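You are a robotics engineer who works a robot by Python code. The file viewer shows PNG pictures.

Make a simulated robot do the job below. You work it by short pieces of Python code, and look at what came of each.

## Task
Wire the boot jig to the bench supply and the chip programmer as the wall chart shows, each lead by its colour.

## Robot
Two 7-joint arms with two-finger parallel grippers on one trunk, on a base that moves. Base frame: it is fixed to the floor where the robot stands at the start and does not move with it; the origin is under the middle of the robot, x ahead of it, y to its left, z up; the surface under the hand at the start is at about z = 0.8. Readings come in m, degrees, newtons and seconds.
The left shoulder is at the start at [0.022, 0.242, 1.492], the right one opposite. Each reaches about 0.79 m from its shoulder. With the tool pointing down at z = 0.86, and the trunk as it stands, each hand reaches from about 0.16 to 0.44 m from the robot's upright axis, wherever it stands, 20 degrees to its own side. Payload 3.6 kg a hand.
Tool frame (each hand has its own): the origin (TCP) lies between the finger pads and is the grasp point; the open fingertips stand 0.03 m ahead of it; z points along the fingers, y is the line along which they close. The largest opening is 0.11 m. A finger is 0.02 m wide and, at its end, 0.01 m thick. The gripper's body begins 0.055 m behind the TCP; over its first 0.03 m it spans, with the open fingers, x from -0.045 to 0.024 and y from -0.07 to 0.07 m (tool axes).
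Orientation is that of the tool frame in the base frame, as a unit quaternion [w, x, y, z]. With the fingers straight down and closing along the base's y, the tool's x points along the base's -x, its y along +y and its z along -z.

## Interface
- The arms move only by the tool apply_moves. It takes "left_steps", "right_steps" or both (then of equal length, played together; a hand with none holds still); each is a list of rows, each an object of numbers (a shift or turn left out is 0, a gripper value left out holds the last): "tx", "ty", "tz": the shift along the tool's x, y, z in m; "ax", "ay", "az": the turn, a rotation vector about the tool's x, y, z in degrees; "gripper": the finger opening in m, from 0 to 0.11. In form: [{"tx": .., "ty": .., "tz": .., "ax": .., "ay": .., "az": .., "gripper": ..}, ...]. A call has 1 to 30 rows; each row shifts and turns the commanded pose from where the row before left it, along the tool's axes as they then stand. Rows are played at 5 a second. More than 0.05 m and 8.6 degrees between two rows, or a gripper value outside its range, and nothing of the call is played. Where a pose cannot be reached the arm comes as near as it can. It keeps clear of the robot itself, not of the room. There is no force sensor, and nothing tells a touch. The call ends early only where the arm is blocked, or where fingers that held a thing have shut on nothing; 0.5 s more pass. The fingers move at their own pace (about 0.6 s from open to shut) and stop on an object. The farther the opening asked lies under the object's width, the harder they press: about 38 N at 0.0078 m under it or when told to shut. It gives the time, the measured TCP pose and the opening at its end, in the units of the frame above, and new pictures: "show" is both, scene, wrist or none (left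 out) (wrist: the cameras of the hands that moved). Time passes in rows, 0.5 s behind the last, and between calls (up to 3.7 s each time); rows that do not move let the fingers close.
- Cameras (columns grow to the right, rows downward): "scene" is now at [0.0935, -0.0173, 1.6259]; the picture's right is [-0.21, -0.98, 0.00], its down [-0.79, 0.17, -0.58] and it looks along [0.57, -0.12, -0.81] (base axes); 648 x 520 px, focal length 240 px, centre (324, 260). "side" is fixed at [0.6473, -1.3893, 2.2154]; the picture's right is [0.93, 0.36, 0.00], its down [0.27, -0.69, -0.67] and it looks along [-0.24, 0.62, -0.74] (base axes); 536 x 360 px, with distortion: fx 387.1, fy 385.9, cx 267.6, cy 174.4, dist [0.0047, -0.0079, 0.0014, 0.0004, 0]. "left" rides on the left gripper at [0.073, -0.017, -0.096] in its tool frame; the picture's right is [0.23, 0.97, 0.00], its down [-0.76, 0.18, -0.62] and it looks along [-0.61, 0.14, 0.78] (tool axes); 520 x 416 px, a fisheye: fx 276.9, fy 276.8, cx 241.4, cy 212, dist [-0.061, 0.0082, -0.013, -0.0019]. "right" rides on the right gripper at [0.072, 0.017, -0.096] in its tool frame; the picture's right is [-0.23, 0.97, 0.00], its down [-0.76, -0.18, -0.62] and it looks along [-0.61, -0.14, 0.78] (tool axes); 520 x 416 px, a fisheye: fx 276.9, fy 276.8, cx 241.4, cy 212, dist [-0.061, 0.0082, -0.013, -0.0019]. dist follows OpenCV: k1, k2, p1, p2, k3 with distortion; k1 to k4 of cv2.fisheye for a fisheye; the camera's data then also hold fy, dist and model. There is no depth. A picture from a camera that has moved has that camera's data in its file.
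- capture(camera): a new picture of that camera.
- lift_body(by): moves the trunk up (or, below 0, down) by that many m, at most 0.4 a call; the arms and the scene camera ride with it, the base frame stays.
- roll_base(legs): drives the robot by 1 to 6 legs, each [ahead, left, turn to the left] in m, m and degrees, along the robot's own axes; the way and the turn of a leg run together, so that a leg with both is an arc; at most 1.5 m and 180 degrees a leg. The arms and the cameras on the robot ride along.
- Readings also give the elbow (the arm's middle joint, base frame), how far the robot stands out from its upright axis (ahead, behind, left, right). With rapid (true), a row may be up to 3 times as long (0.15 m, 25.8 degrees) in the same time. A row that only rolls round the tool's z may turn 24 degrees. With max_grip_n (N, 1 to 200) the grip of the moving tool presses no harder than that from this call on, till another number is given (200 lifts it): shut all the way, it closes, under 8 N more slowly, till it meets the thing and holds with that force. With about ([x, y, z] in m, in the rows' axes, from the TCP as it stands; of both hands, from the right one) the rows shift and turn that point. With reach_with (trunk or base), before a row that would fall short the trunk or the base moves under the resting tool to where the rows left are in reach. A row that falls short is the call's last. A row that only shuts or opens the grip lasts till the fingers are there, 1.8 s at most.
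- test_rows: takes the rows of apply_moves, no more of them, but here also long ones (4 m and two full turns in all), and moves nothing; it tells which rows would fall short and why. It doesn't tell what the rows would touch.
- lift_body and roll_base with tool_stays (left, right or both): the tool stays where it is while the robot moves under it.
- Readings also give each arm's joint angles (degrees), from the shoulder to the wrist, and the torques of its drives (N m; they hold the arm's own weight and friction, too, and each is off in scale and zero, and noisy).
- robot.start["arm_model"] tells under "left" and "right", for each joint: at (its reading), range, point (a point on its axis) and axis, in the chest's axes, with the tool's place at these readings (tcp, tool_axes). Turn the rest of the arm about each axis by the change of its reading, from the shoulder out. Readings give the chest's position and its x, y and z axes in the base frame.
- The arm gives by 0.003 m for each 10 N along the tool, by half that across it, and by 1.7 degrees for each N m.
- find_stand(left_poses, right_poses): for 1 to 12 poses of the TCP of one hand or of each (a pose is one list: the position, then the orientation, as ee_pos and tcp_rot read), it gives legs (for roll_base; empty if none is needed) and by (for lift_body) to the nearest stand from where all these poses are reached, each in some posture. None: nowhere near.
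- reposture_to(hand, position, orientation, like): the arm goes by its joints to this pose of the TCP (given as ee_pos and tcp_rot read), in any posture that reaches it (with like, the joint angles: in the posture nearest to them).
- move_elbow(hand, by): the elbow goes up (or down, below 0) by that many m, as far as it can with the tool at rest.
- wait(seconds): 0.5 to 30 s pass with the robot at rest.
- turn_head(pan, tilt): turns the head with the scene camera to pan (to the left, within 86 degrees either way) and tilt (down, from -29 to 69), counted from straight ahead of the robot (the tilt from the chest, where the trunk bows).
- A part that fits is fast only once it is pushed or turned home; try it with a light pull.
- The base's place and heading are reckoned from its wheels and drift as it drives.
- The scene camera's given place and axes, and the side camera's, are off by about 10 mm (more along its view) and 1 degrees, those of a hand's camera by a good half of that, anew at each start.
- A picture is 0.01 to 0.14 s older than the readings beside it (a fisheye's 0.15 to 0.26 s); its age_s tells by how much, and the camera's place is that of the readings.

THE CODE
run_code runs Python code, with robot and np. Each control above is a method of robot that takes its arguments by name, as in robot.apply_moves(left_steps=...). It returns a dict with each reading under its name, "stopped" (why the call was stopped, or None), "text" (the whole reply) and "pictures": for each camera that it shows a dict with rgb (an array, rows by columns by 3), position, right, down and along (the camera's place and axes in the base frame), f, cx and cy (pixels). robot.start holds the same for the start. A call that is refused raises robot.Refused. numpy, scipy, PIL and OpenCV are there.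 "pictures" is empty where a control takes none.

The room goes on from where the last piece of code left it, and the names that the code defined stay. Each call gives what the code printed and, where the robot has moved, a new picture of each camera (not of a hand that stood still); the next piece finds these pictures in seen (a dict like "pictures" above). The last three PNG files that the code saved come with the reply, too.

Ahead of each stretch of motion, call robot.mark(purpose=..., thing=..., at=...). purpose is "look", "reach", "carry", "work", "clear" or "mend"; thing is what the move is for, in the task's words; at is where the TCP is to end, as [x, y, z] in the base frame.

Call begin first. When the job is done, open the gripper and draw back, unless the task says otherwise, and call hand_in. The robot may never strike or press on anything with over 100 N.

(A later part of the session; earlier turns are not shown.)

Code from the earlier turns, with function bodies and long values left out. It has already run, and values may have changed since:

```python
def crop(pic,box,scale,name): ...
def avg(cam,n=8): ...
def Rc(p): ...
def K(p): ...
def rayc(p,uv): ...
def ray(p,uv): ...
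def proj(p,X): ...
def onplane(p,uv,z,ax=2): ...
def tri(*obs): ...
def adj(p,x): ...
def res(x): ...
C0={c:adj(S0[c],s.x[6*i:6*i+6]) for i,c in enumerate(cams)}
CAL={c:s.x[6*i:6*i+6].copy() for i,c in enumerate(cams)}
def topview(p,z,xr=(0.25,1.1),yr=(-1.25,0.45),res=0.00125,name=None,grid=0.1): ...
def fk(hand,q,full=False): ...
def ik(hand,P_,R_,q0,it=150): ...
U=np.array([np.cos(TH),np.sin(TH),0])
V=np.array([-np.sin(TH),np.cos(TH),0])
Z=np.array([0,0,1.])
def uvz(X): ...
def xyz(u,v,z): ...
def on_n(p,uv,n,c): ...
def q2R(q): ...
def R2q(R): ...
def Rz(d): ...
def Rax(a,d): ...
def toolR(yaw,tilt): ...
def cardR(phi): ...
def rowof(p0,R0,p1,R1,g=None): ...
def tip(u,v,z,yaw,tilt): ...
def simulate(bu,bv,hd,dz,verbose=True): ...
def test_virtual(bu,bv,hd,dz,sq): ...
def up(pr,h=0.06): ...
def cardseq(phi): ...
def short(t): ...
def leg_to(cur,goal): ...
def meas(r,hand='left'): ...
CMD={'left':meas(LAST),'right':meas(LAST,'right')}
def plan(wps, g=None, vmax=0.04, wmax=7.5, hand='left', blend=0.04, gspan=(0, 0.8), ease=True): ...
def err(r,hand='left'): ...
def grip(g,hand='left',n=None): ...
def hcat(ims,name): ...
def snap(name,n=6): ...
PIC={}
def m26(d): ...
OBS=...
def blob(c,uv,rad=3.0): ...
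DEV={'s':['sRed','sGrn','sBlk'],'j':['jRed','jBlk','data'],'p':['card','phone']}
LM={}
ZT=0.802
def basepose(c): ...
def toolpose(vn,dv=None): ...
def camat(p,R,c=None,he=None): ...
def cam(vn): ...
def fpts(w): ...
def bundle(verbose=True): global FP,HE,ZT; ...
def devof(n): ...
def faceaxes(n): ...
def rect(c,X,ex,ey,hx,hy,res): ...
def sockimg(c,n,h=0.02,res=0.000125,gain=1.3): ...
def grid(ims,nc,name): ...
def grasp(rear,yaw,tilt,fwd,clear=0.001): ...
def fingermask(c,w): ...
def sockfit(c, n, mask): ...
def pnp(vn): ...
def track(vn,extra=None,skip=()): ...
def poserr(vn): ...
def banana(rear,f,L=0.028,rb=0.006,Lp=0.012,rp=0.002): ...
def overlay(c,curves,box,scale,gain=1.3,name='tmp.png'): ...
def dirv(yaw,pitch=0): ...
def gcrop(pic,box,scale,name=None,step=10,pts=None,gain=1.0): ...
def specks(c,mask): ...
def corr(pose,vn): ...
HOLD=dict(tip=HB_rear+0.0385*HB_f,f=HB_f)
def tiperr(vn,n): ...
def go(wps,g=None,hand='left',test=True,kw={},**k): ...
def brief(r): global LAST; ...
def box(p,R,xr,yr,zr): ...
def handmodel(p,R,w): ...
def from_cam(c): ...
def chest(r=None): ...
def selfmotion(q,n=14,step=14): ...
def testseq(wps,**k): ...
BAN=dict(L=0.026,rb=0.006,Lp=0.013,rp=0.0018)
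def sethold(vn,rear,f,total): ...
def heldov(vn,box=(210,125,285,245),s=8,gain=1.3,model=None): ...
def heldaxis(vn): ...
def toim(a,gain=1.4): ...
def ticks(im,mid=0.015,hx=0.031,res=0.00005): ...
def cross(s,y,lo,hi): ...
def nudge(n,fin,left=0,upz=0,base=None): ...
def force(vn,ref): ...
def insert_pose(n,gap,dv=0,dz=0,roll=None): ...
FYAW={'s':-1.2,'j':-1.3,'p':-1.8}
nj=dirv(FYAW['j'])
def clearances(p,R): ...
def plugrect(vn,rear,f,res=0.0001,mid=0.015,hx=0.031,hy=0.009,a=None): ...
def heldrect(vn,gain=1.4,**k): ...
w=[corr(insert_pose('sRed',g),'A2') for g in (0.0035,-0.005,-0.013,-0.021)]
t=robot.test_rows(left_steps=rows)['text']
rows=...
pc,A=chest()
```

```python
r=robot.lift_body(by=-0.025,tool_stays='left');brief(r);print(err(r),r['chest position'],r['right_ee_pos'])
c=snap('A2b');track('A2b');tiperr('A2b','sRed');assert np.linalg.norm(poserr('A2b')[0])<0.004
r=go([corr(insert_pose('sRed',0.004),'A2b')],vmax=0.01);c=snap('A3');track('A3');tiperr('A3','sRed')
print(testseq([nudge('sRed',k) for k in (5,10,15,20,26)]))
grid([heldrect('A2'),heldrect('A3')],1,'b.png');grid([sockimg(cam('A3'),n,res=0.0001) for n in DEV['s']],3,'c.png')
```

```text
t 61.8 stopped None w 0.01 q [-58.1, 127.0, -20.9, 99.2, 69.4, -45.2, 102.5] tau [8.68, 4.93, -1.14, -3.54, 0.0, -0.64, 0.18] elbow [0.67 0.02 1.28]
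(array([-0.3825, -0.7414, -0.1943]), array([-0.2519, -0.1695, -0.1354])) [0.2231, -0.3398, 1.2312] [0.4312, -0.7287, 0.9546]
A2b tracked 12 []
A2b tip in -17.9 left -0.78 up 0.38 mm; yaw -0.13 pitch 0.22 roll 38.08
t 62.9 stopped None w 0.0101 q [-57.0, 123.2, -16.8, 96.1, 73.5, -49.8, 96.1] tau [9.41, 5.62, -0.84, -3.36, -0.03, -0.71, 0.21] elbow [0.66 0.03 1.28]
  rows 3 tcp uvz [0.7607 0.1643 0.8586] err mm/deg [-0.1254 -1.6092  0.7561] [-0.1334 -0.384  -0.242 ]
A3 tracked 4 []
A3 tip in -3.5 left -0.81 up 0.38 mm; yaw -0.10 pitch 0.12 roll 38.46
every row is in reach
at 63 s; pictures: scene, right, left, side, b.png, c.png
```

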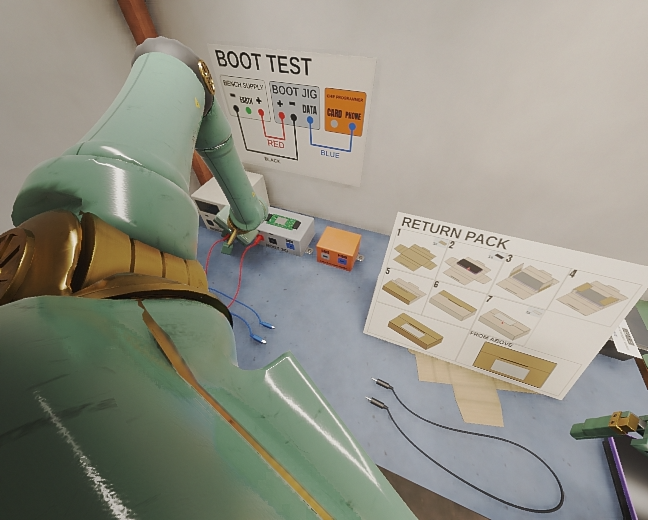

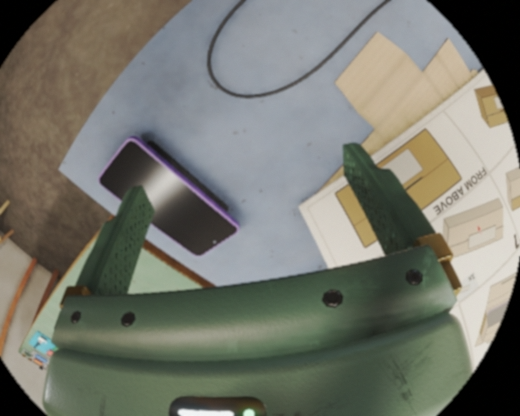

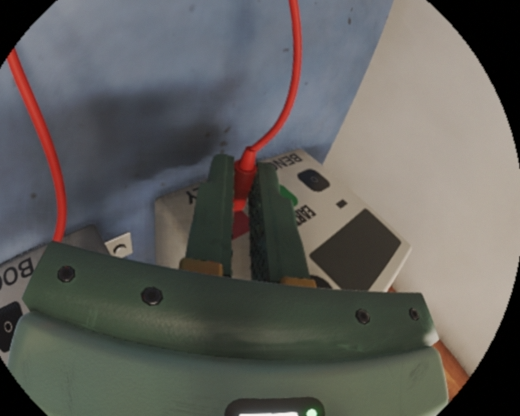

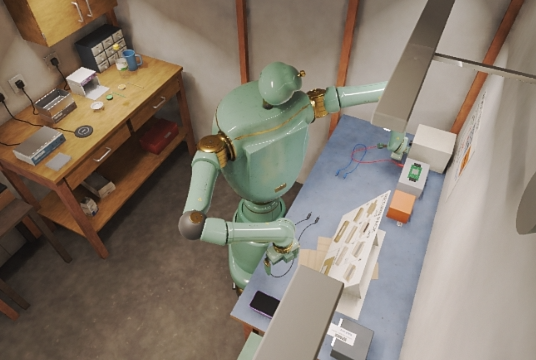

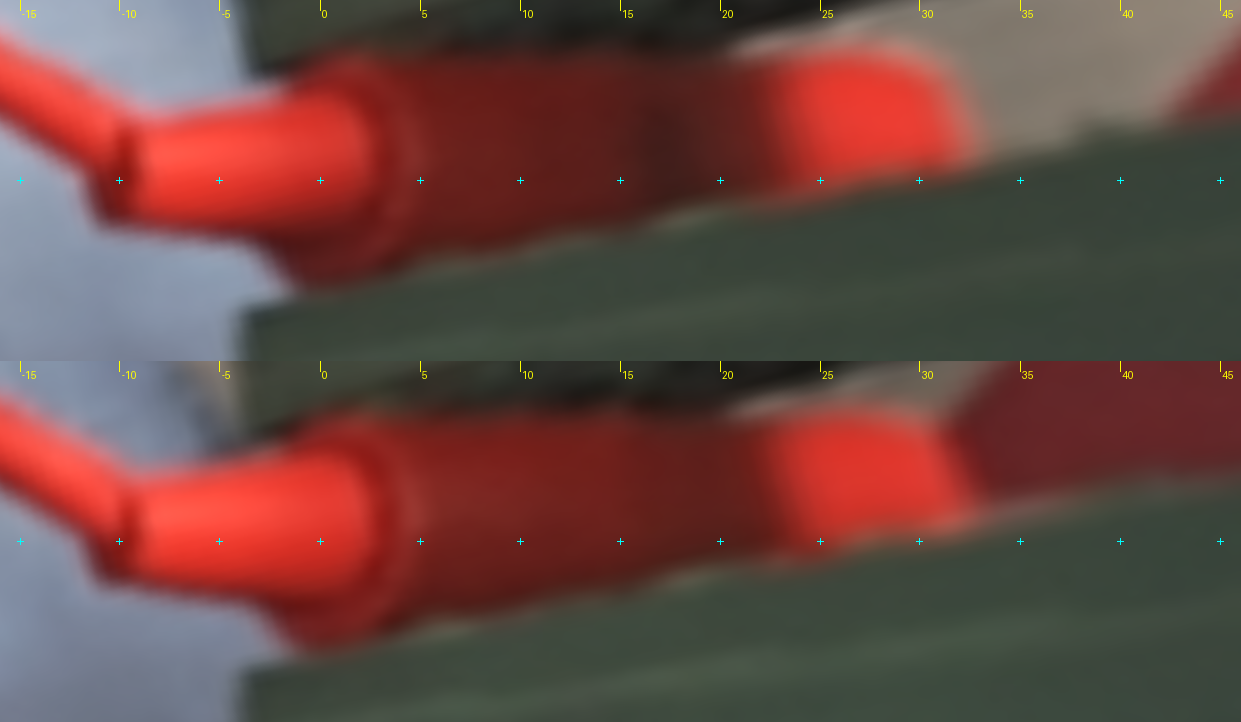

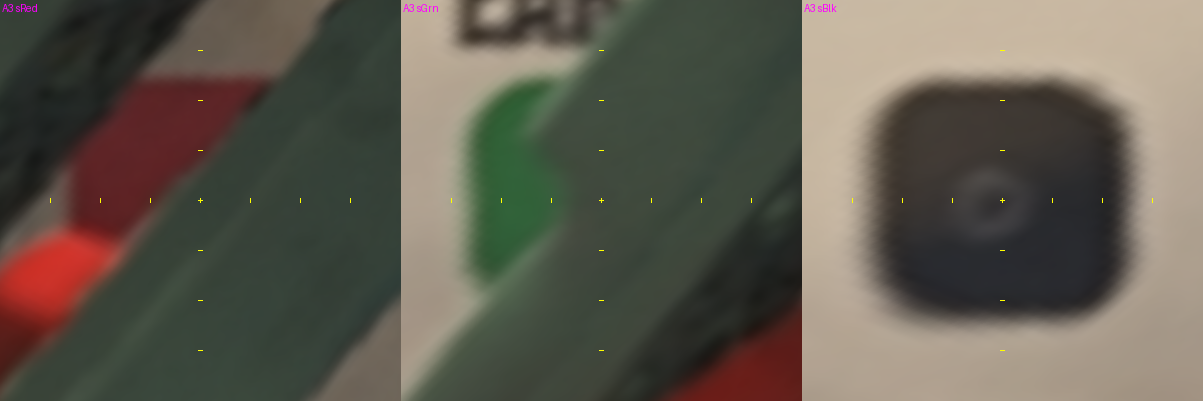

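```python
_track=track
def track(vn,**k):
    c=PIC[vn];mask=fingermask(c,c['r']['left_width']);sp=specks(c,mask);q=cam(vn)
    ns=[n for n,X in LM.items() if n.startswith('t_') and (X-q['position'])@q['along']/np.linalg.norm(X-q['position'])>0.5]
    if len(sp) and ns:
        uv=proj(q,[LM[n] for n in ns]);D=sp[None]-uv[:,None];i,j=np.nonzero(np.linalg.norm(D,axis=2)<8);d=D[i,j]
        if len(d):
            cnt=(np.linalg.norm(d[None]-d[:,None],axis=2)<1.6);b=cnt.sum(1).argmax()
            if cnt[b].sum()>=3:OBS[vn]={ns[a]:tuple(sp[e]) for a,e in zip(i[cnt[b]],j[cnt[b]])};pnp(vn)
    _track(vn,**k)
track('A3');print(len(PIC['A3']['sp']));tiperr('A3','sRed');print(sockfit(cam('A3'),'sBlk',PIC['A3']['mask']))
robot.mark(purpose='work',thing='red lead, into the bench supply + socket',at=insert_pose('sRed',-0.013)[0].tolist())
r=go([nudge('sRed',1.5,0.8,-0.4),nudge('sRed',9,0.8,-0.4)],vmax=0.003,blend=0.0005);c=snap('A4');track('A4');tiperr('A4','sRed');force('A4','A3')
grid([heldrect('A3'),heldrect('A4')],1,'b.png');grid([sockimg(cam('A4'),n,res=0.0001) for n in DEV['s']],3,'c.png')
```

```text
A3 tracked 4 []
8
A3 tip in -3.5 left -0.81 up 0.38 mm; yaw -0.10 pitch 0.12 roll 38.46
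(None, {'l': np.float64(0.00010276203155517617), 'b': np.float64(4.8771286010742404e-05), 't': np.float64(4.620151519775344e-05)})
t 64.1 stopped None w 0.0101 q [-56.9, 120.8, -14.0, 94.0, 75.4, -52.1, 92.4] tau [9.88, 7.31, 0.43, -4.87, -0.39, -0.71, 0.15] elbow [0.66 0.04 1.27]
  rows 5 tcp uvz [0.7675 0.1649 0.8574] err mm/deg [-2.3651 -1.6397 -0.0439] [-0.2471 -0.2133 -0.0624]
A4 tracked 6 ['sBlk']
A4 tip in 2.7 left 0.48 up -0.55 mm; yaw 0.01 pitch -0.04 roll 38.46
  push N (u,v,z) [ 3.2 -0.3  0.1] lag mm [-2.7  0.5 -0.4]
at 64 s; pictures: scene, left, side, b.png, c.png
```

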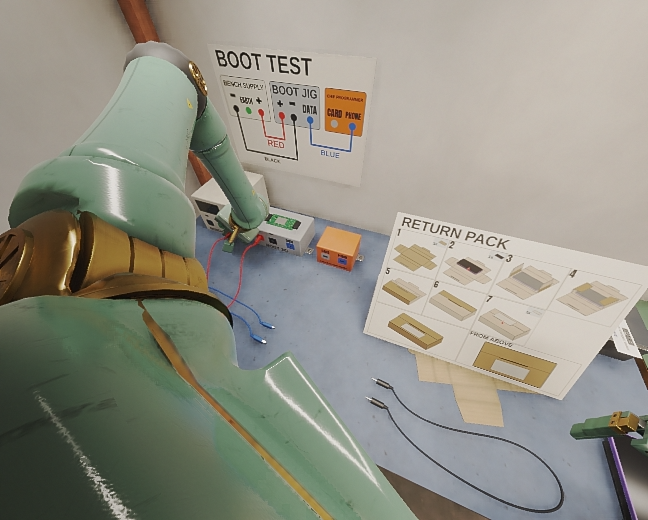

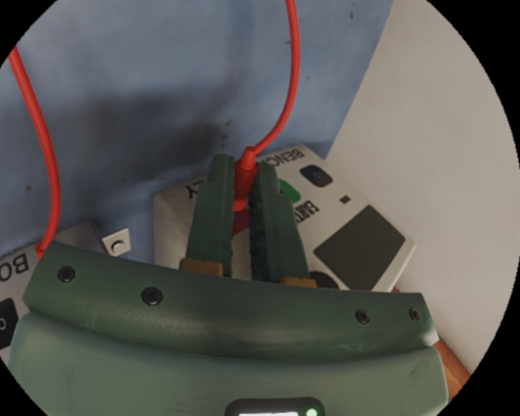

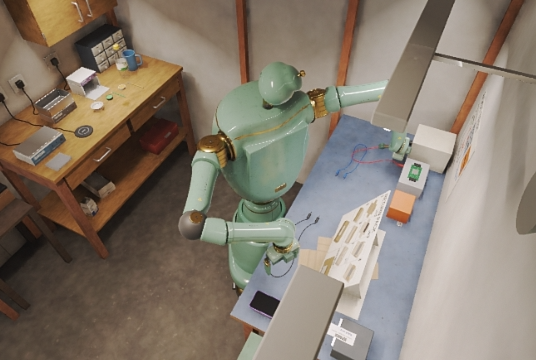

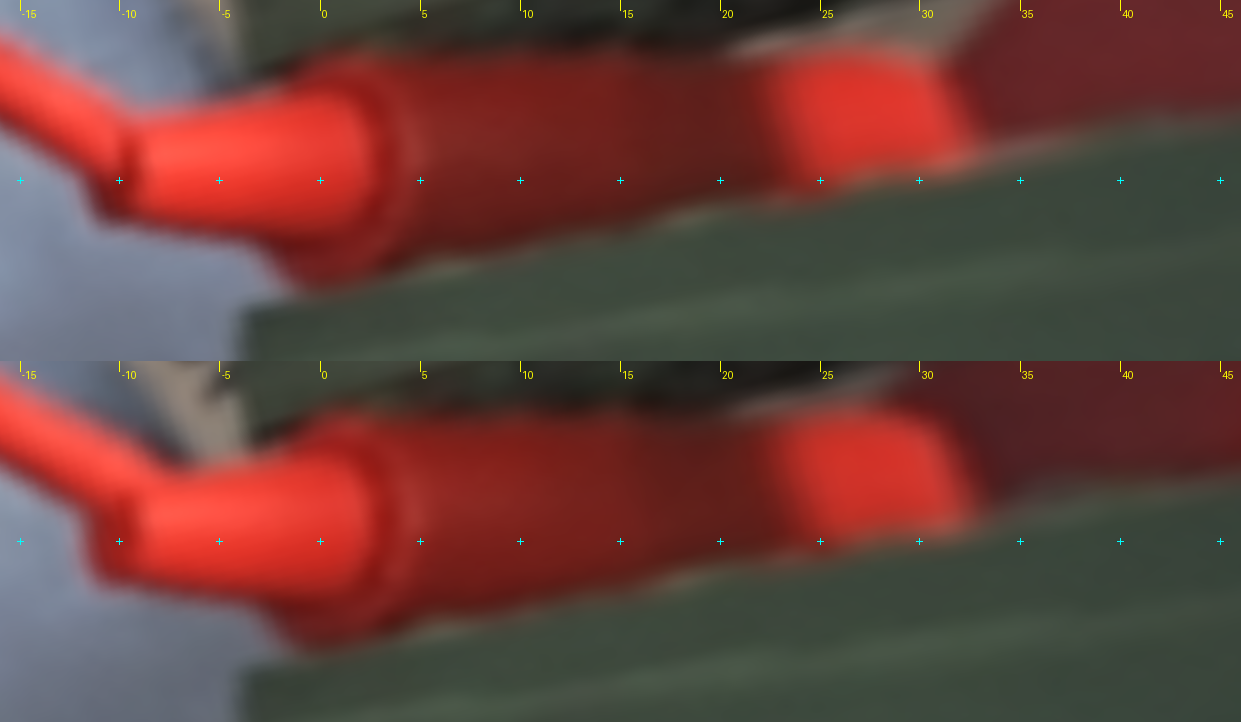

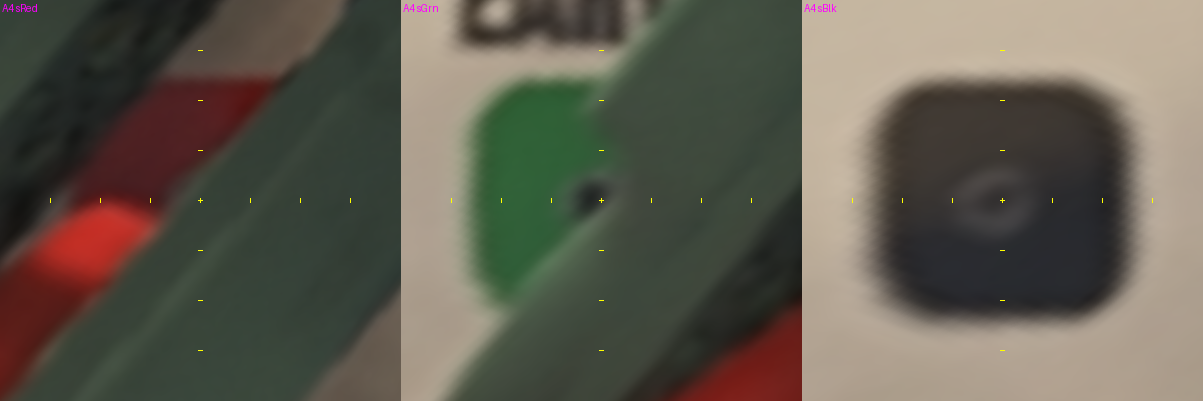

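```python
def depth(vn,n): p,R=toolpose(vn);return (p+R@HOLD['tip']-LM[n])@dirv(FYAW[devof(n)])*1e3
r=go([nudge('sRed',5.5)],vmax=0.004);c=snap('A5');track('A5');tiperr('A5','sRed');force('A5','A3')
if depth('A5','sRed')>6:
    r=go([nudge('sRed',10.5)],vmax=0.004);c=snap('A6');track('A6');tiperr('A6','sRed');force('A6','A3')
grid([heldrect('A4'),heldrect(c['name'])],1,'b.png');grid([sockimg(cam(c['name']),n,res=0.0001) for n in DEV['s']],3,'c.png')
```

```text
t 65.0 stopped None w 0.0101 q [-57.5, 121.0, -13.3, 93.0, 76.6, -51.9, 91.1] tau [10.5, 7.73, 1.4, -5.87, -0.55, -0.77, 0.12] elbow [0.65 0.04 1.27]
  rows 3 tcp uvz [0.7706 0.1657 0.8581] err mm/deg [-4.8264 -0.6619  0.6561] [-0.1422  0.0011  0.0279]
A5 tracked 10 ['sBlk']
A5 tip in 7.2 left 0.52 up -0.54 mm; yaw 0.09 pitch -0.20 roll 38.45
  push N (u,v,z) [ 4.9 -0.7  0.8] lag mm [-3.6  0.5 -0.3]
t 66.2 stopped None w 0.0101 q [-58.7, 121.3, -12.0, 91.0, 78.9, -51.4, 88.5] tau [12.62, 9.86, 3.22, -9.91, -1.79, -0.85, 0.18] elbow [0.66 0.04 1.27]
  rows 5 tcp uvz [0.778  0.1661 0.8582] err mm/deg [-7.9255 -0.1089  0.7561] [-0.4009  0.4309  0.1828]
A6 tracked 9 ['sBlk']
A6 tip in 13.6 left 0.50 up -0.59 mm; yaw 0.34 pitch -0.51 roll 38.34
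  push N (u,v,z) [14.6  2.2 -1.5] lag mm [-7.5  0.5 -0.1]
at 66 s; pictures: scene, left, side, b.png, c.png
```

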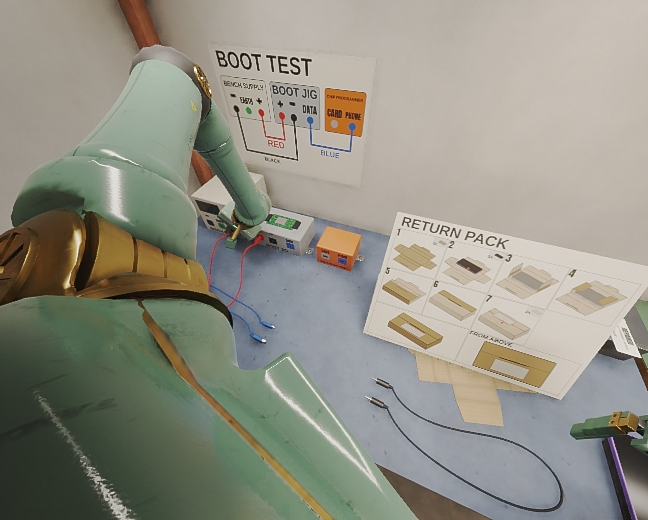

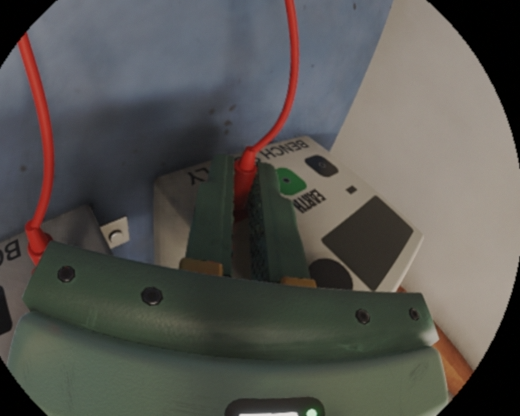

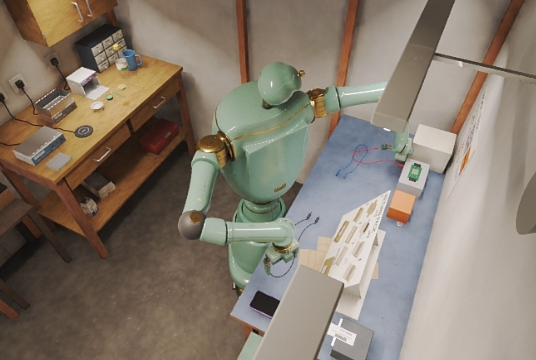

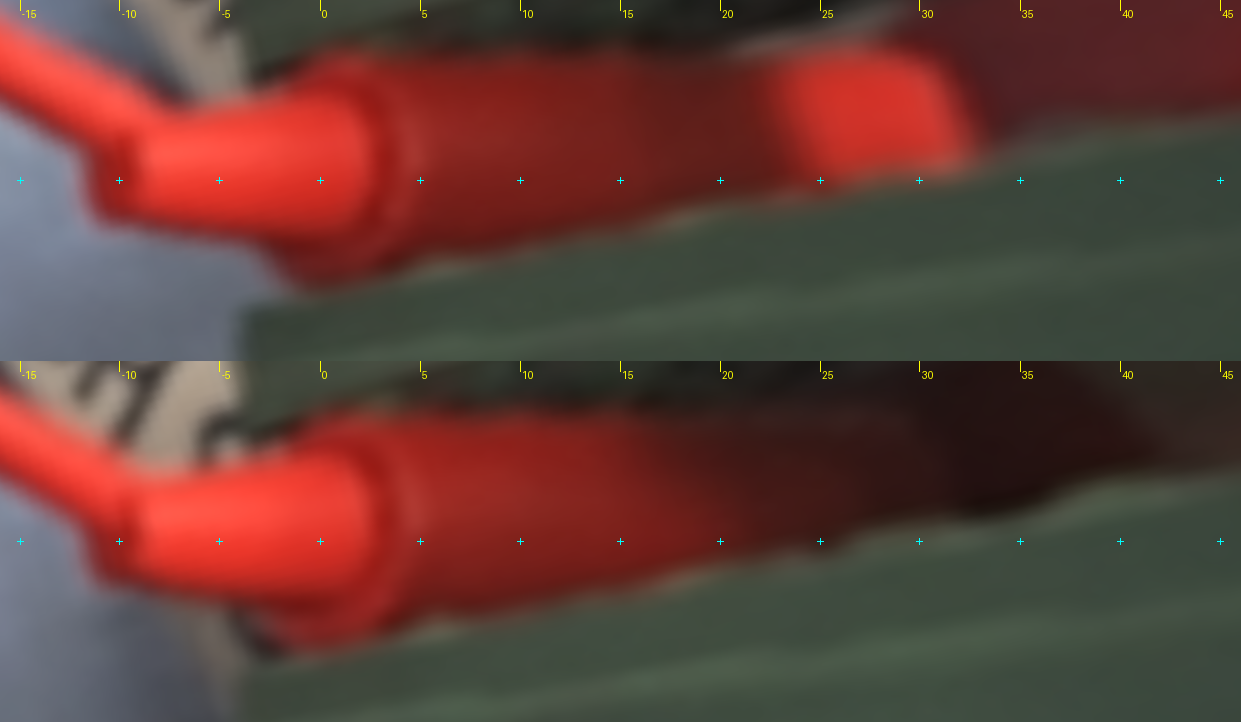

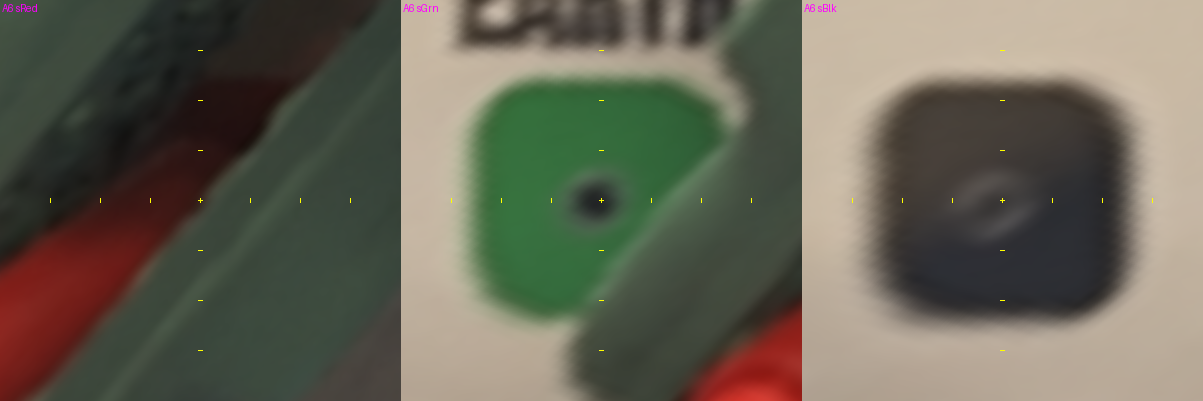

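```python
lag=(poserr('A6')[0]-poserr('A3')[0])@dirv(FYAW['s'])*1e3
r=go([nudge('sRed',lag-2.5)],vmax=0.005);c=snap('A7');track('A7');tiperr('A7','sRed');force('A7','A3')
sc=adj(avg('scene',8),CAL['scene'])
print(proj(sc,[LM['phone'],LM['data']]))
gcrop(sc,(200,210,370,360),7,'a.png',10)
```

```text
t 67.3 stopped None w 0.0101 q [-58.1, 121.0, -12.6, 92.4, 76.3, -52.2, 91.4] tau [8.65, 4.3, -0.08, -1.56, 0.44, -0.15, 0.09] elbow [0.66 0.04 1.27]
  rows 4 tcp uvz [0.7776 0.1661 0.8577] err mm/deg [ 1.7176 -0.2539  0.2561] [ 0.0156 -0.4949 -0.2827]
A7 tracked 11 ['sBlk']
A7 tip in 13.5 left 0.40 up -0.44 mm; yaw -0.10 pitch 0.28 roll 38.59
  push N (u,v,z) [-2.6 -2.6 -1.9] lag mm [ 2.   0.3 -0.6]
[[340.9822 260.0527]
 [288.7585 244.6825]]
at 67 s; pictures: scene, side, a.png
```

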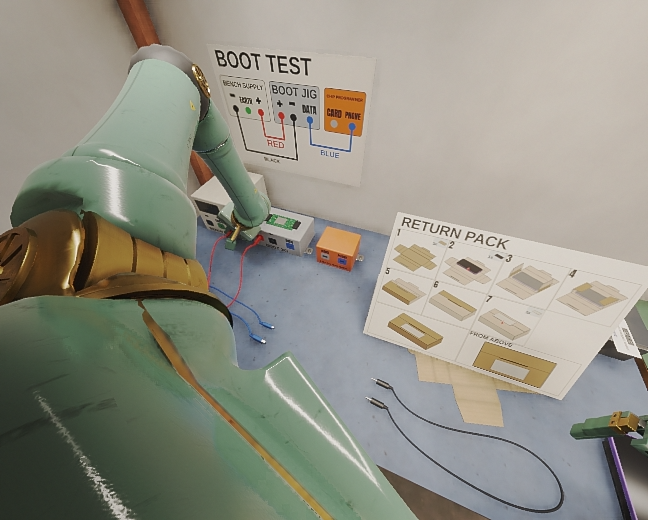

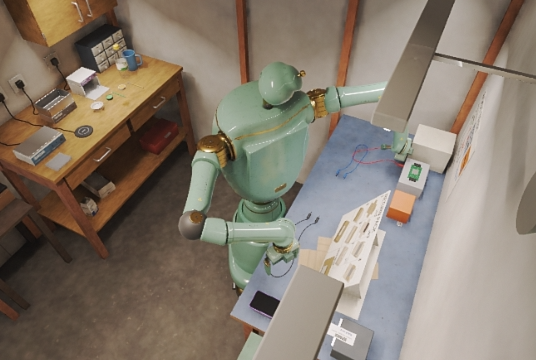

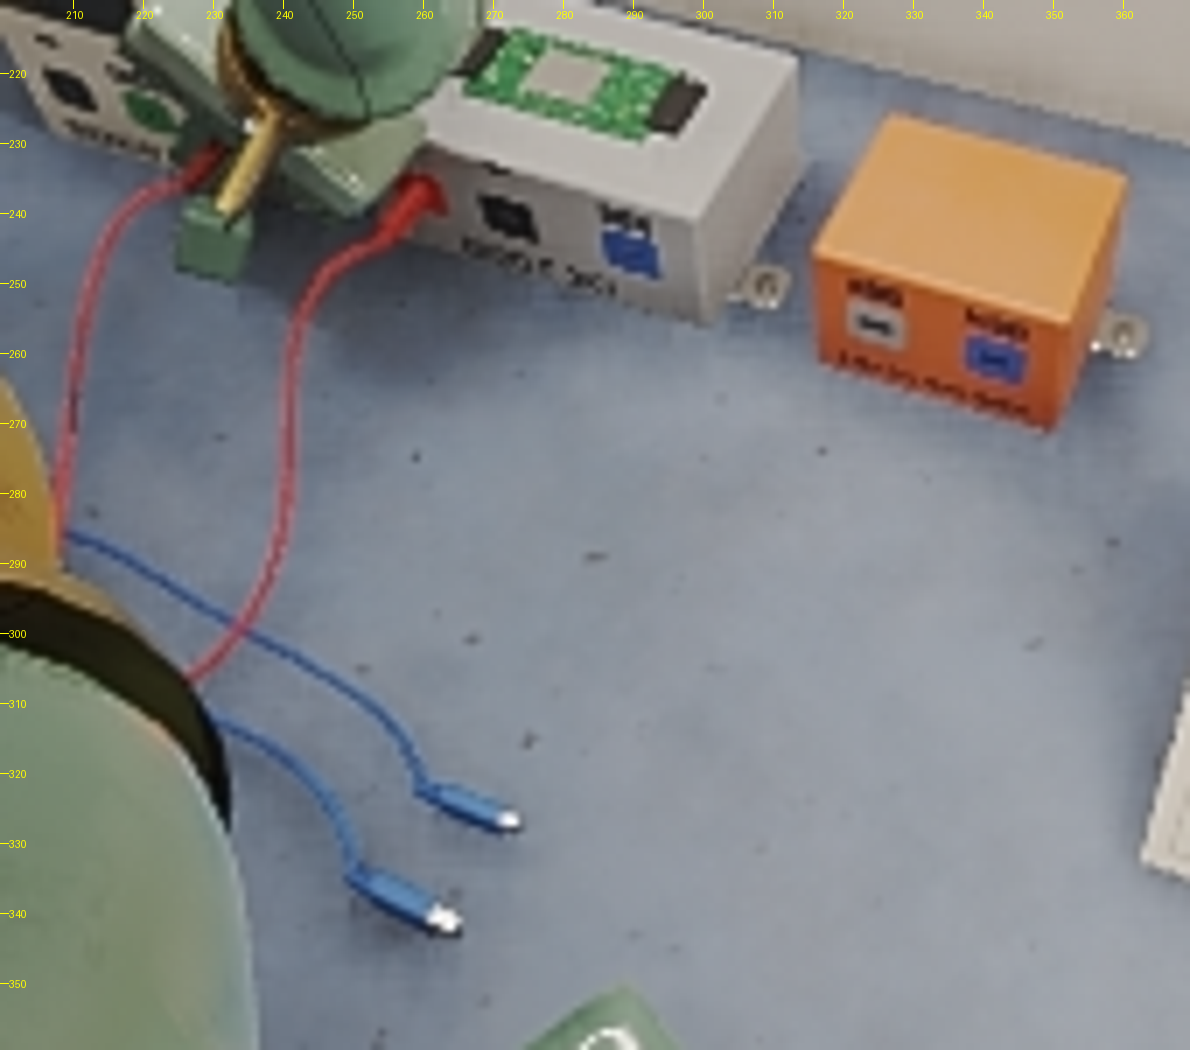

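```python
X=onplane(sc,np.array([(259.5,322.3),(266,324.5),(273.5,327),(249.5,334.8),(256,337.5),(264.5,341.5)])-[0.6,0.7],ZT+0.005);print(uvz(X))
yawof=lambda d:np.degrees(np.arctan2(d@V,d@U))
yC,yA_=yawof(X[2]-X[0]),yawof(X[5]-X[3]);print(yC,yA_);cC,cA=X[1],X[4]
gC=grasp(cC,yC,3,0,0);gU=grasp(cA,yA_,3,0,0)
p,R=CMD['left'];out1=(p-0.018*R[:,2]-0.012*U,R);out2=(p-0.022*R[:,2]-0.055*U,R)
for d in (0.06,0.085,0.11,0.14):
    w=[out1,out2]+[up(x,-d) for x in [tip(.66,.06,.90,-35,5),up(gC,0.05),gC,up(gC,0.04),tip(.74,-.024,.837,-1.3,3),tip(.79,-.024,.837,-1.3,3),tip(.77,-.024,.87,-1.3,3),up(gU,0.04),gU,up(gU,0.04),tip(.74,-.19,.837,-1.8,3),tip(.785,-.19,.837,-1.8,3)]]
    print(d,testseq(w))
```

```text
[[ 0.5562 -0.0496  0.8039]
 [ 0.5566 -0.0678  0.8039]
 [ 0.5571 -0.0885  0.8039]
 [ 0.5193 -0.0432  0.8039]
 [ 0.5188 -0.0615  0.8039]
 [ 0.5171 -0.0856  0.8039]]
-88.74273060961929 -92.9627277926341
0.06 every row is in reach
0.085 every row is in reach
0.11 every row is in reach
0.14 every row is in reach
at 67 s; pictures: scene, side
```

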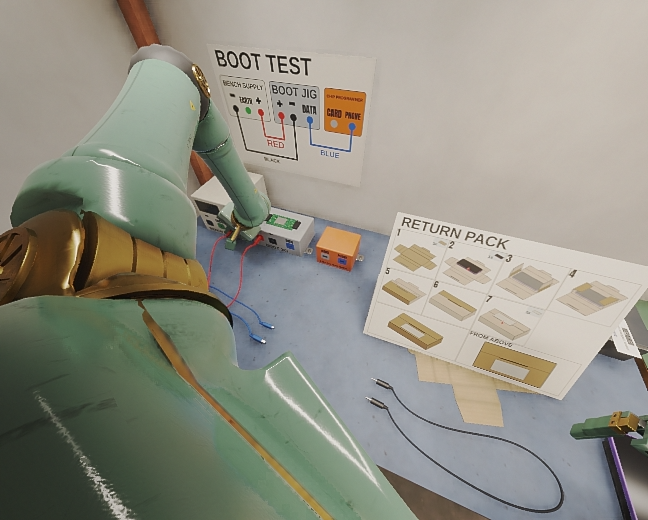

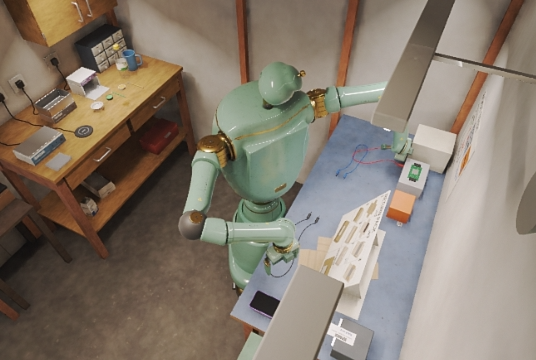

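```python
robot.mark(purpose='clear',thing='red lead, second plug',at=out2[0].tolist())
r=grip(0.019);c=snap('A8');track('A8')
mid=tip(.68,.08,.875,-22,5)
d=0.085
t=testseq([out1,out2,mid]+[up(x,-d) for x in [mid,up(gC,0.05),gC,up(gC,0.04),tip(.74,-.024,.837,-1.3,3),tip(.79,-.024,.837,-1.3,3)]]);print(t)
robot.mark(purpose='reach',thing='blue lead, small plug',at=gC[0].tolist())
r=go([out1,out2,mid],0.027,blend=0.02,gspan=(0.4,0.9));c=snap('A9');track('A9')
ns_=dirv(FYAW['s'])
overlay(cam('A9'),banana(LM['jRed']-0.026*nj,nj,**BAN)+banana(LM['sRed']-0.026*ns_,ns_,**BAN),(0,0,520,300),2.6,1.1,name='a.png')
grid([ticks(toim(plugrect('A8',LM['sRed']-0.026*ns_,ns_,res=0.00005,a=toolpose('A8')[1][:,1]),2.2))],1,'b.png')
grid([sockimg(cam('A9'),n,res=0.0001) for n in ('data','card','phone')],3,'c.png')
```

```text
t 67.9 stopped None w 0.0195 q [-57.6, 121.0, -12.9, 92.8, 76.4, -52.0, 91.0] tau [9.41, 5.14, -0.58, -3.95, 0.02, -0.56, 0.13] elbow [0.66 0.04 1.27]
  err [-0.2865 -2.6338  1.0561] [-0.2371 -0.1302 -0.2751]
A8 tracked 12 ['sBlk']
every row is in reach
t 70.5 stopped None w 0.0263 q [-25.5, 129.6, -52.2, 115.7, 47.5, 8.2, 69.5] tau [6.63, 9.75, -0.84, -2.29, 0.23, -0.12, 0.27] elbow [0.61 0.05 1.38]
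  rows 10 tcp uvz [0.6759 0.0808 0.9028] err mm/deg [-2.0328 -0.0231  1.8989] [-0.2072 -0.0389 -0.3178]
A9 tracked 19 ['sBlk', 'sGrn', 'sRed']
at 70 s; pictures: scene, left, side, a.png, b.png, c.png
```

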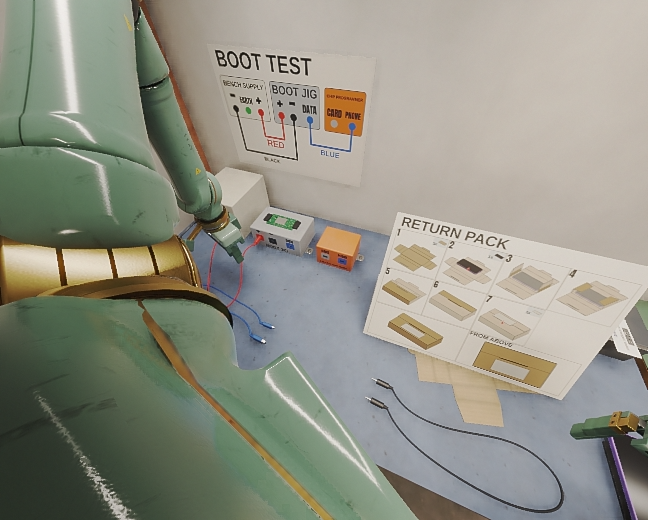

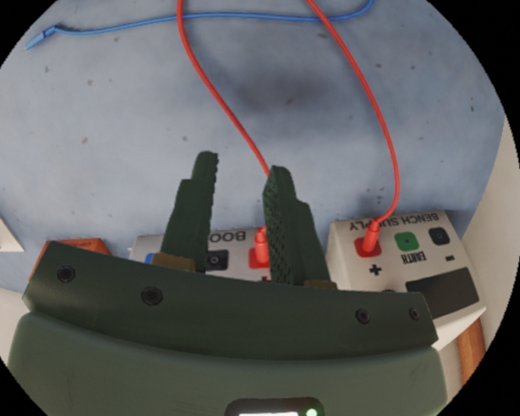

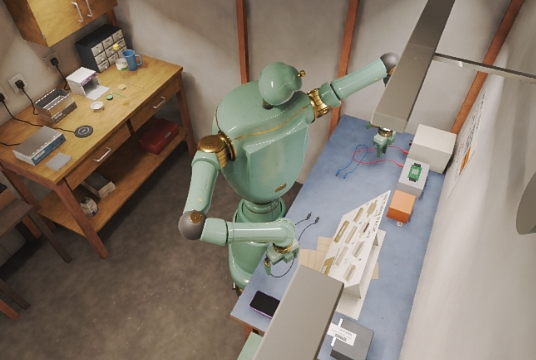

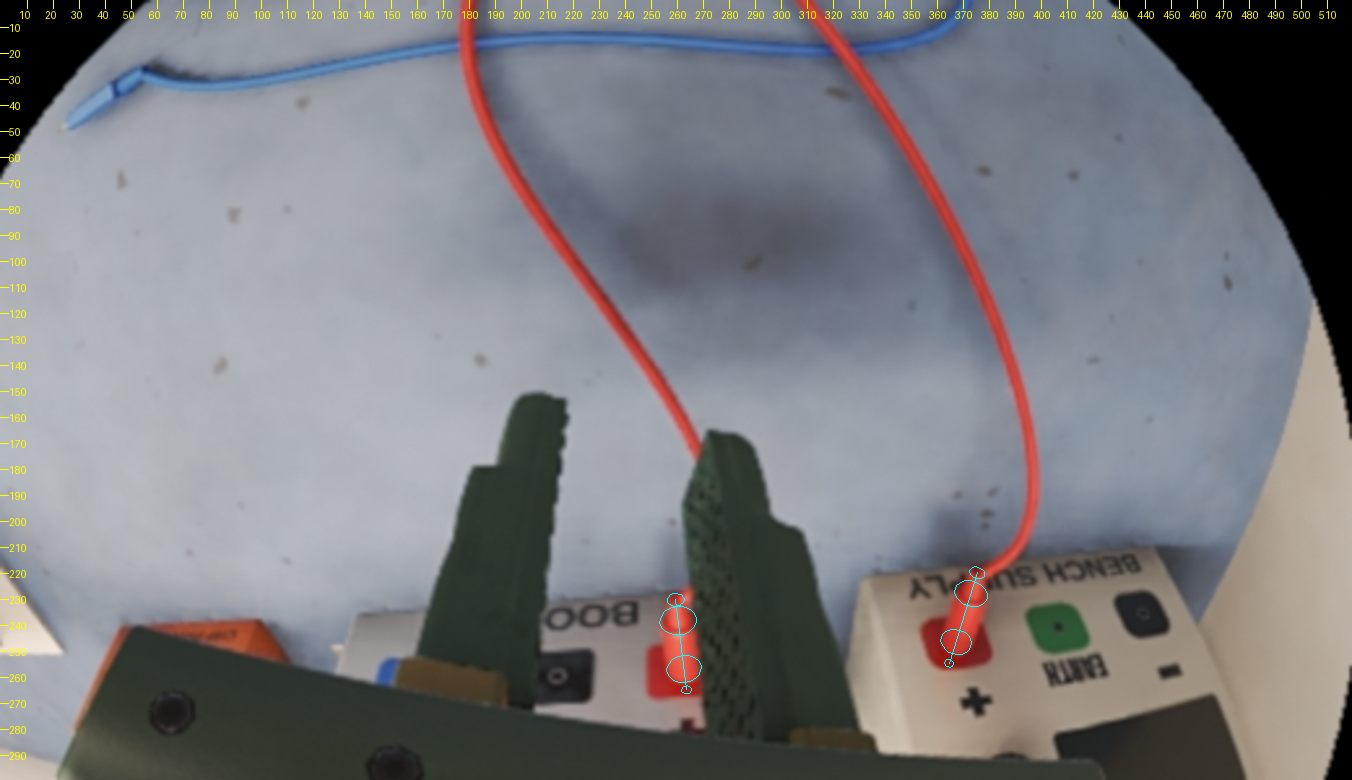

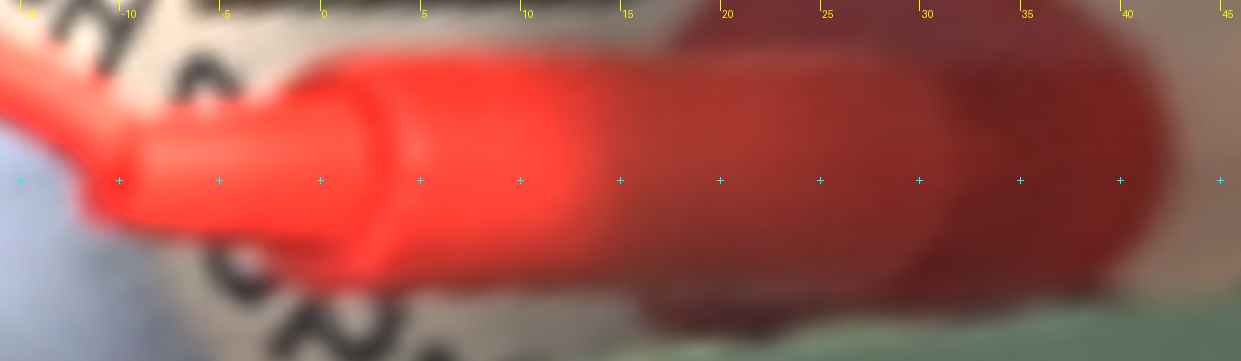

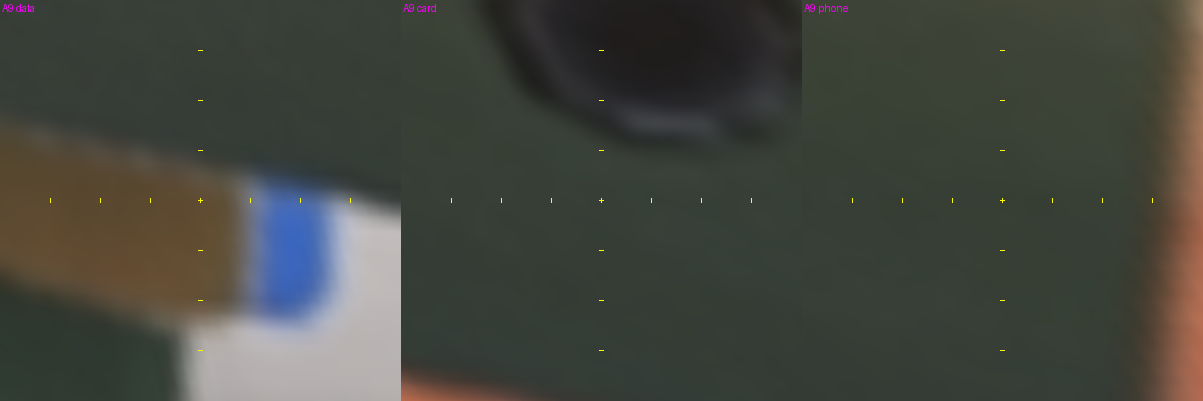

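```python
r=robot.lift_body(by=0.085,tool_stays='left');brief(r);print(err(r),r['chest position'])
m2=tip(.585,-.035,.855,-72,3)
print(testseq([m2,up(gC,0.02),gC,up(gC,0.04),tip(.74,-.024,.837,-1.3,3),tip(.79,-.024,.837,-1.3,3)]))
r=go([m2]);c=snap('C0');track('C0')
gcrop(c,(0,0,520,300),2.6,'a.png',20,list(OBS.get('C0',{}).values()))
grid([ticks(toim(plugrect('C0',cc-0.012*dirv(yy),dirv(yy),res=0.00005,hy=0.012))) for cc,yy in ((cC,yC),(cA,yA_))],1,'b.png')
```

```text
t 72.4 stopped None w 0.0263 q [-47.6, 117.0, -31.5, 104.0, 42.7, 0.4, 77.7] tau [6.95, 8.19, -0.51, -2.57, 0.13, -0.04, 0.13] elbow [0.61 0.08 1.38]
(array([-1.4577, -0.8771,  0.2989]), array([-0.2163, -0.0325, -0.0685])) [0.2073, -0.329, 1.3164]
every row is in reach
t 74.7 stopped None w 0.0263 q [-60.4, 111.7, -10.9, 124.7, 32.4, -30.0, 54.7] tau [5.85, 4.64, 1.02, 0.28, 0.23, 0.03, 0.11] elbow [0.61 0.09 1.34]
  rows 9 tcp uvz [ 0.5832 -0.0329  0.8822] err mm/deg [-1.3376  0.8043  1.2356] [-0.3198 -0.1382 -0.3471]
C0 tracked 8 ['data', 'jBlk']
at 75 s; pictures: scene, right, left, side, a.png, b.png
```

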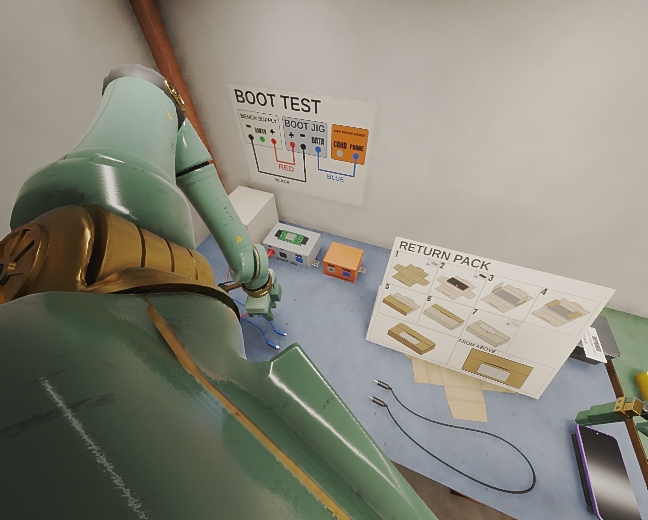

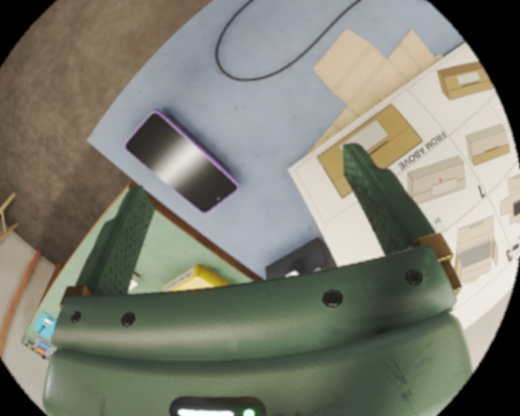

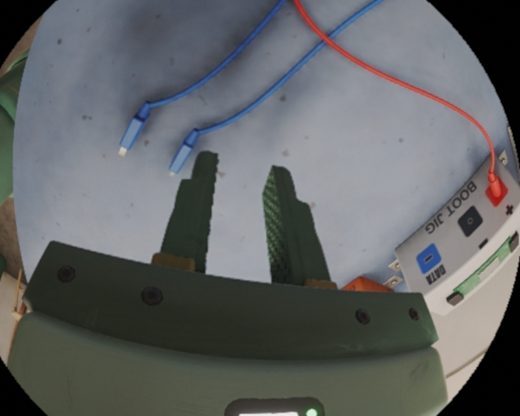

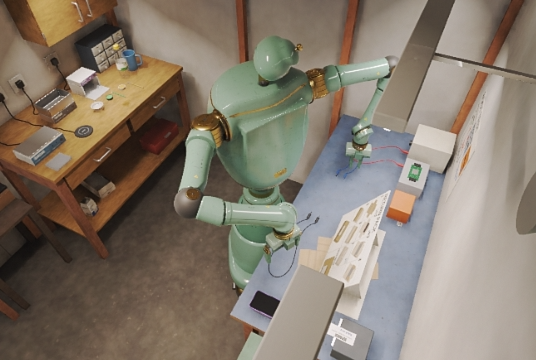

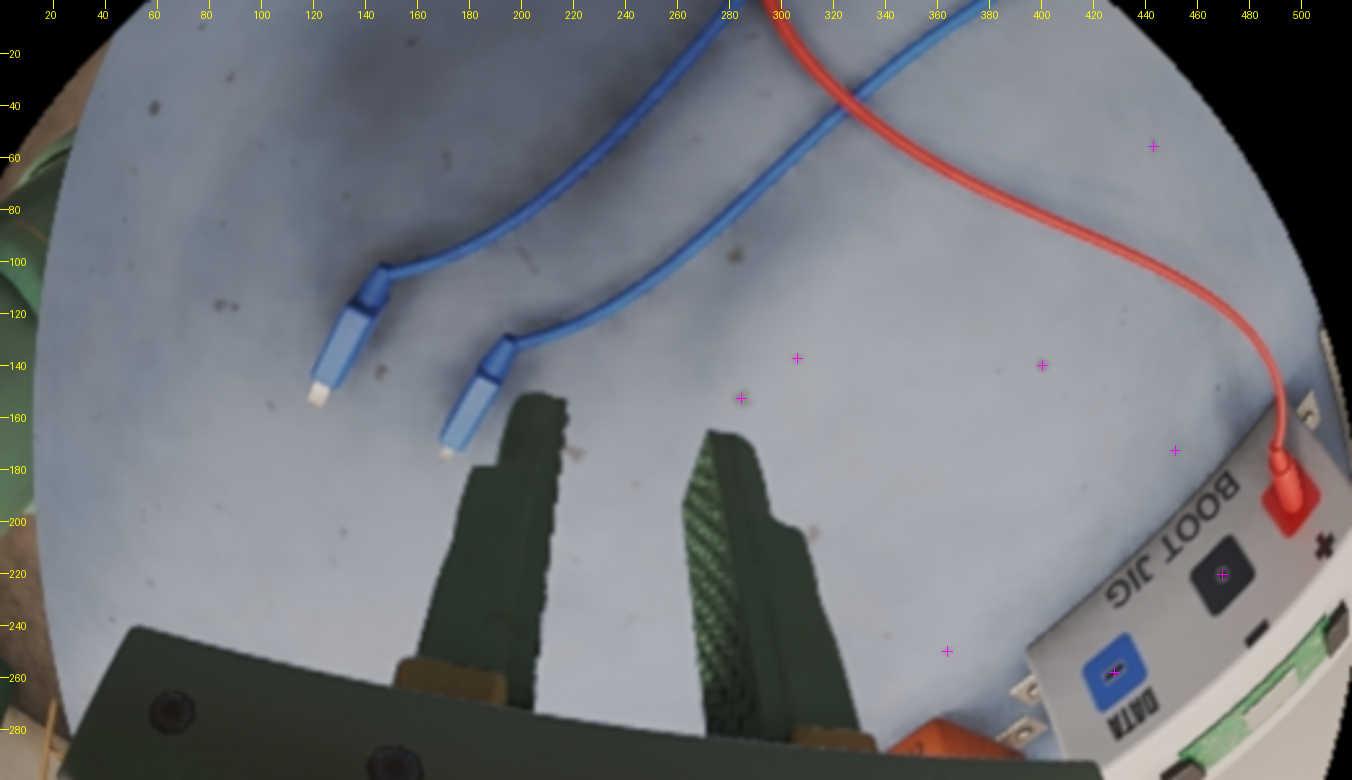

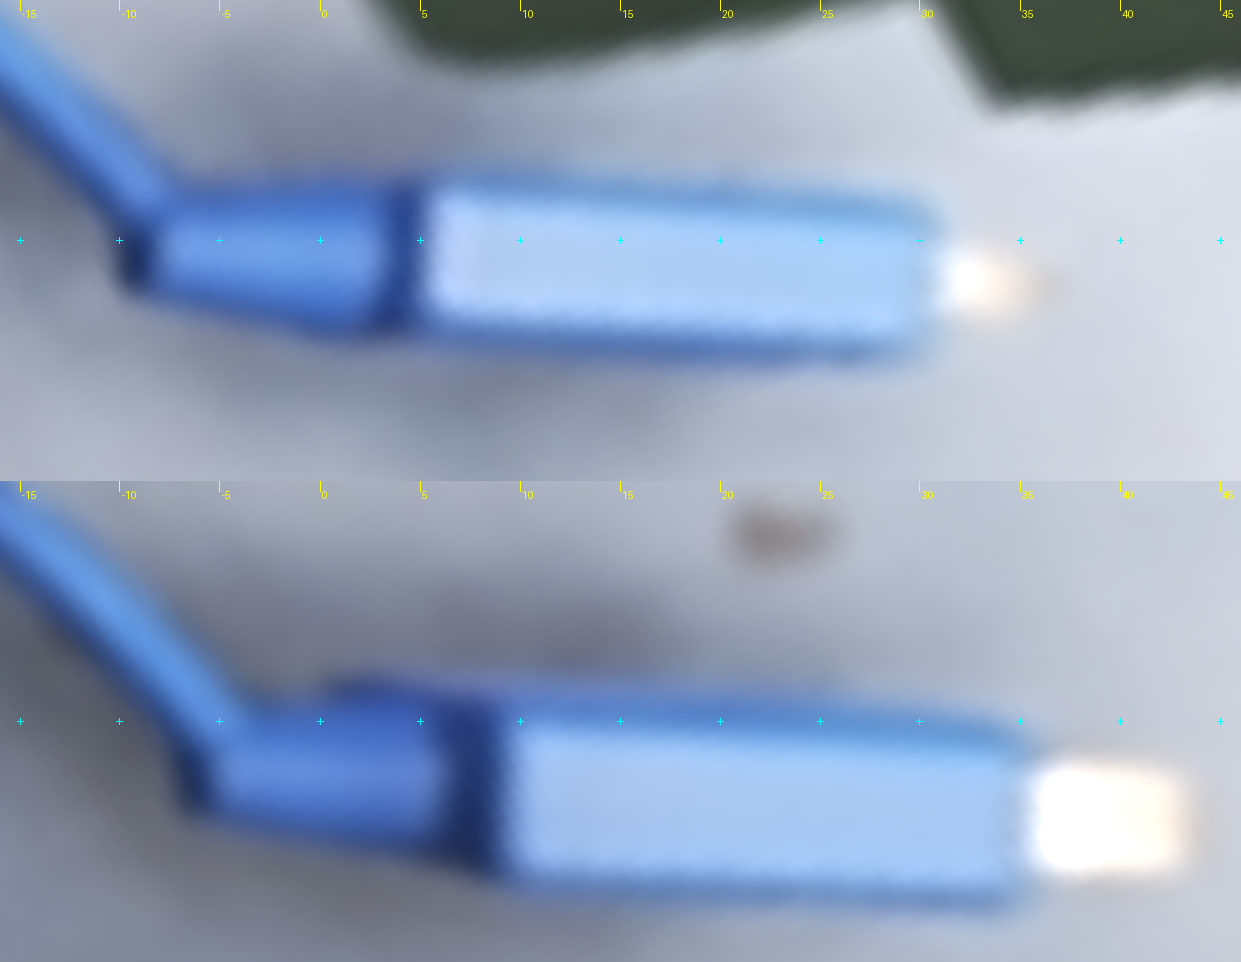

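```python
def usb(rear,f,L,wy,hz,Lp,py,pz,y=None):
    if y is None:y=np.cross(Z,f);y/=np.linalg.norm(y)
    R=np.c_[f,y,np.cross(f,y)]
    return box(rear,R,(0,L),(-wy/2,wy/2),(-hz/2,hz/2))+box(rear,R,(L,L+Lp),(-py/2,py/2),(-pz/2,pz/2))+[np.array([rear,rear-0.01*f])]
def fromrect(vn,rear,f,s,t,z):
    a=np.cross(Z,f);return onplane(cam(vn),proj(cam(vn),rear+1e-3*(s*f+t*a)),z)[0]
hC,hA=0.013,0.017
r0=cC-0.012*dirv(yC);a0,a1=[fromrect('C0',r0,dirv(yC),s,t,ZT+hC) for s,t in ((5.2,-0.7),(30.7,-2.1))];print(uvz(a0),uvz(a1),yawof(a1-a0),np.linalg.norm(a1-a0))
r0=cA-0.012*dirv(yA_);b0,b1=[fromrect('C0',r0,dirv(yA_),s,t,ZT+hA) for s,t in ((9.2,-3.9),(35.2,-5.4))];print(uvz(b0),uvz(b1),yawof(b1-b0),np.linalg.norm(b1-b0))
mC=usb(a0-hC/2*Z,dirv(yawof(a1-a0)),0.024,0.008,hC,0.007,0.0026,0.0083);mA=usb(b0-hA/2*Z,dirv(yawof(b1-b0)),0.024,0.009,hA,0.012,0.0045,0.012)
grid([gcrop(cam('A9'),(15,15,70,60),10,gain=1.2),overlay(cam('A9'),mC,(15,15,70,60),10,1.2),gcrop(cam('C0'),(110,95,205,182),6,gain=1.2),overlay(cam('C0'),mC+mA,(110,95,205,182),6,1.2)],2,'a.png')
grid([gcrop(sc,(240,310,285,350),14),overlay(sc,mC+mA,(240,310,285,350),14,1),gcrop(C0['left'],(80,45,125,85),14),gcrop(C0['right'],(278,85,323,125),14)],2,'b.png')
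```

```text
[ 0.5551 -0.0564  0.8119] [ 0.5543 -0.0808  0.8119] -91.88522638669193 0.02432716398321787
[ 0.517  -0.0518  0.8159] [ 0.5144 -0.0758  0.8159] -96.26459346706916 0.024190460809702285
at 75 s; pictures: a.png, b.png
```

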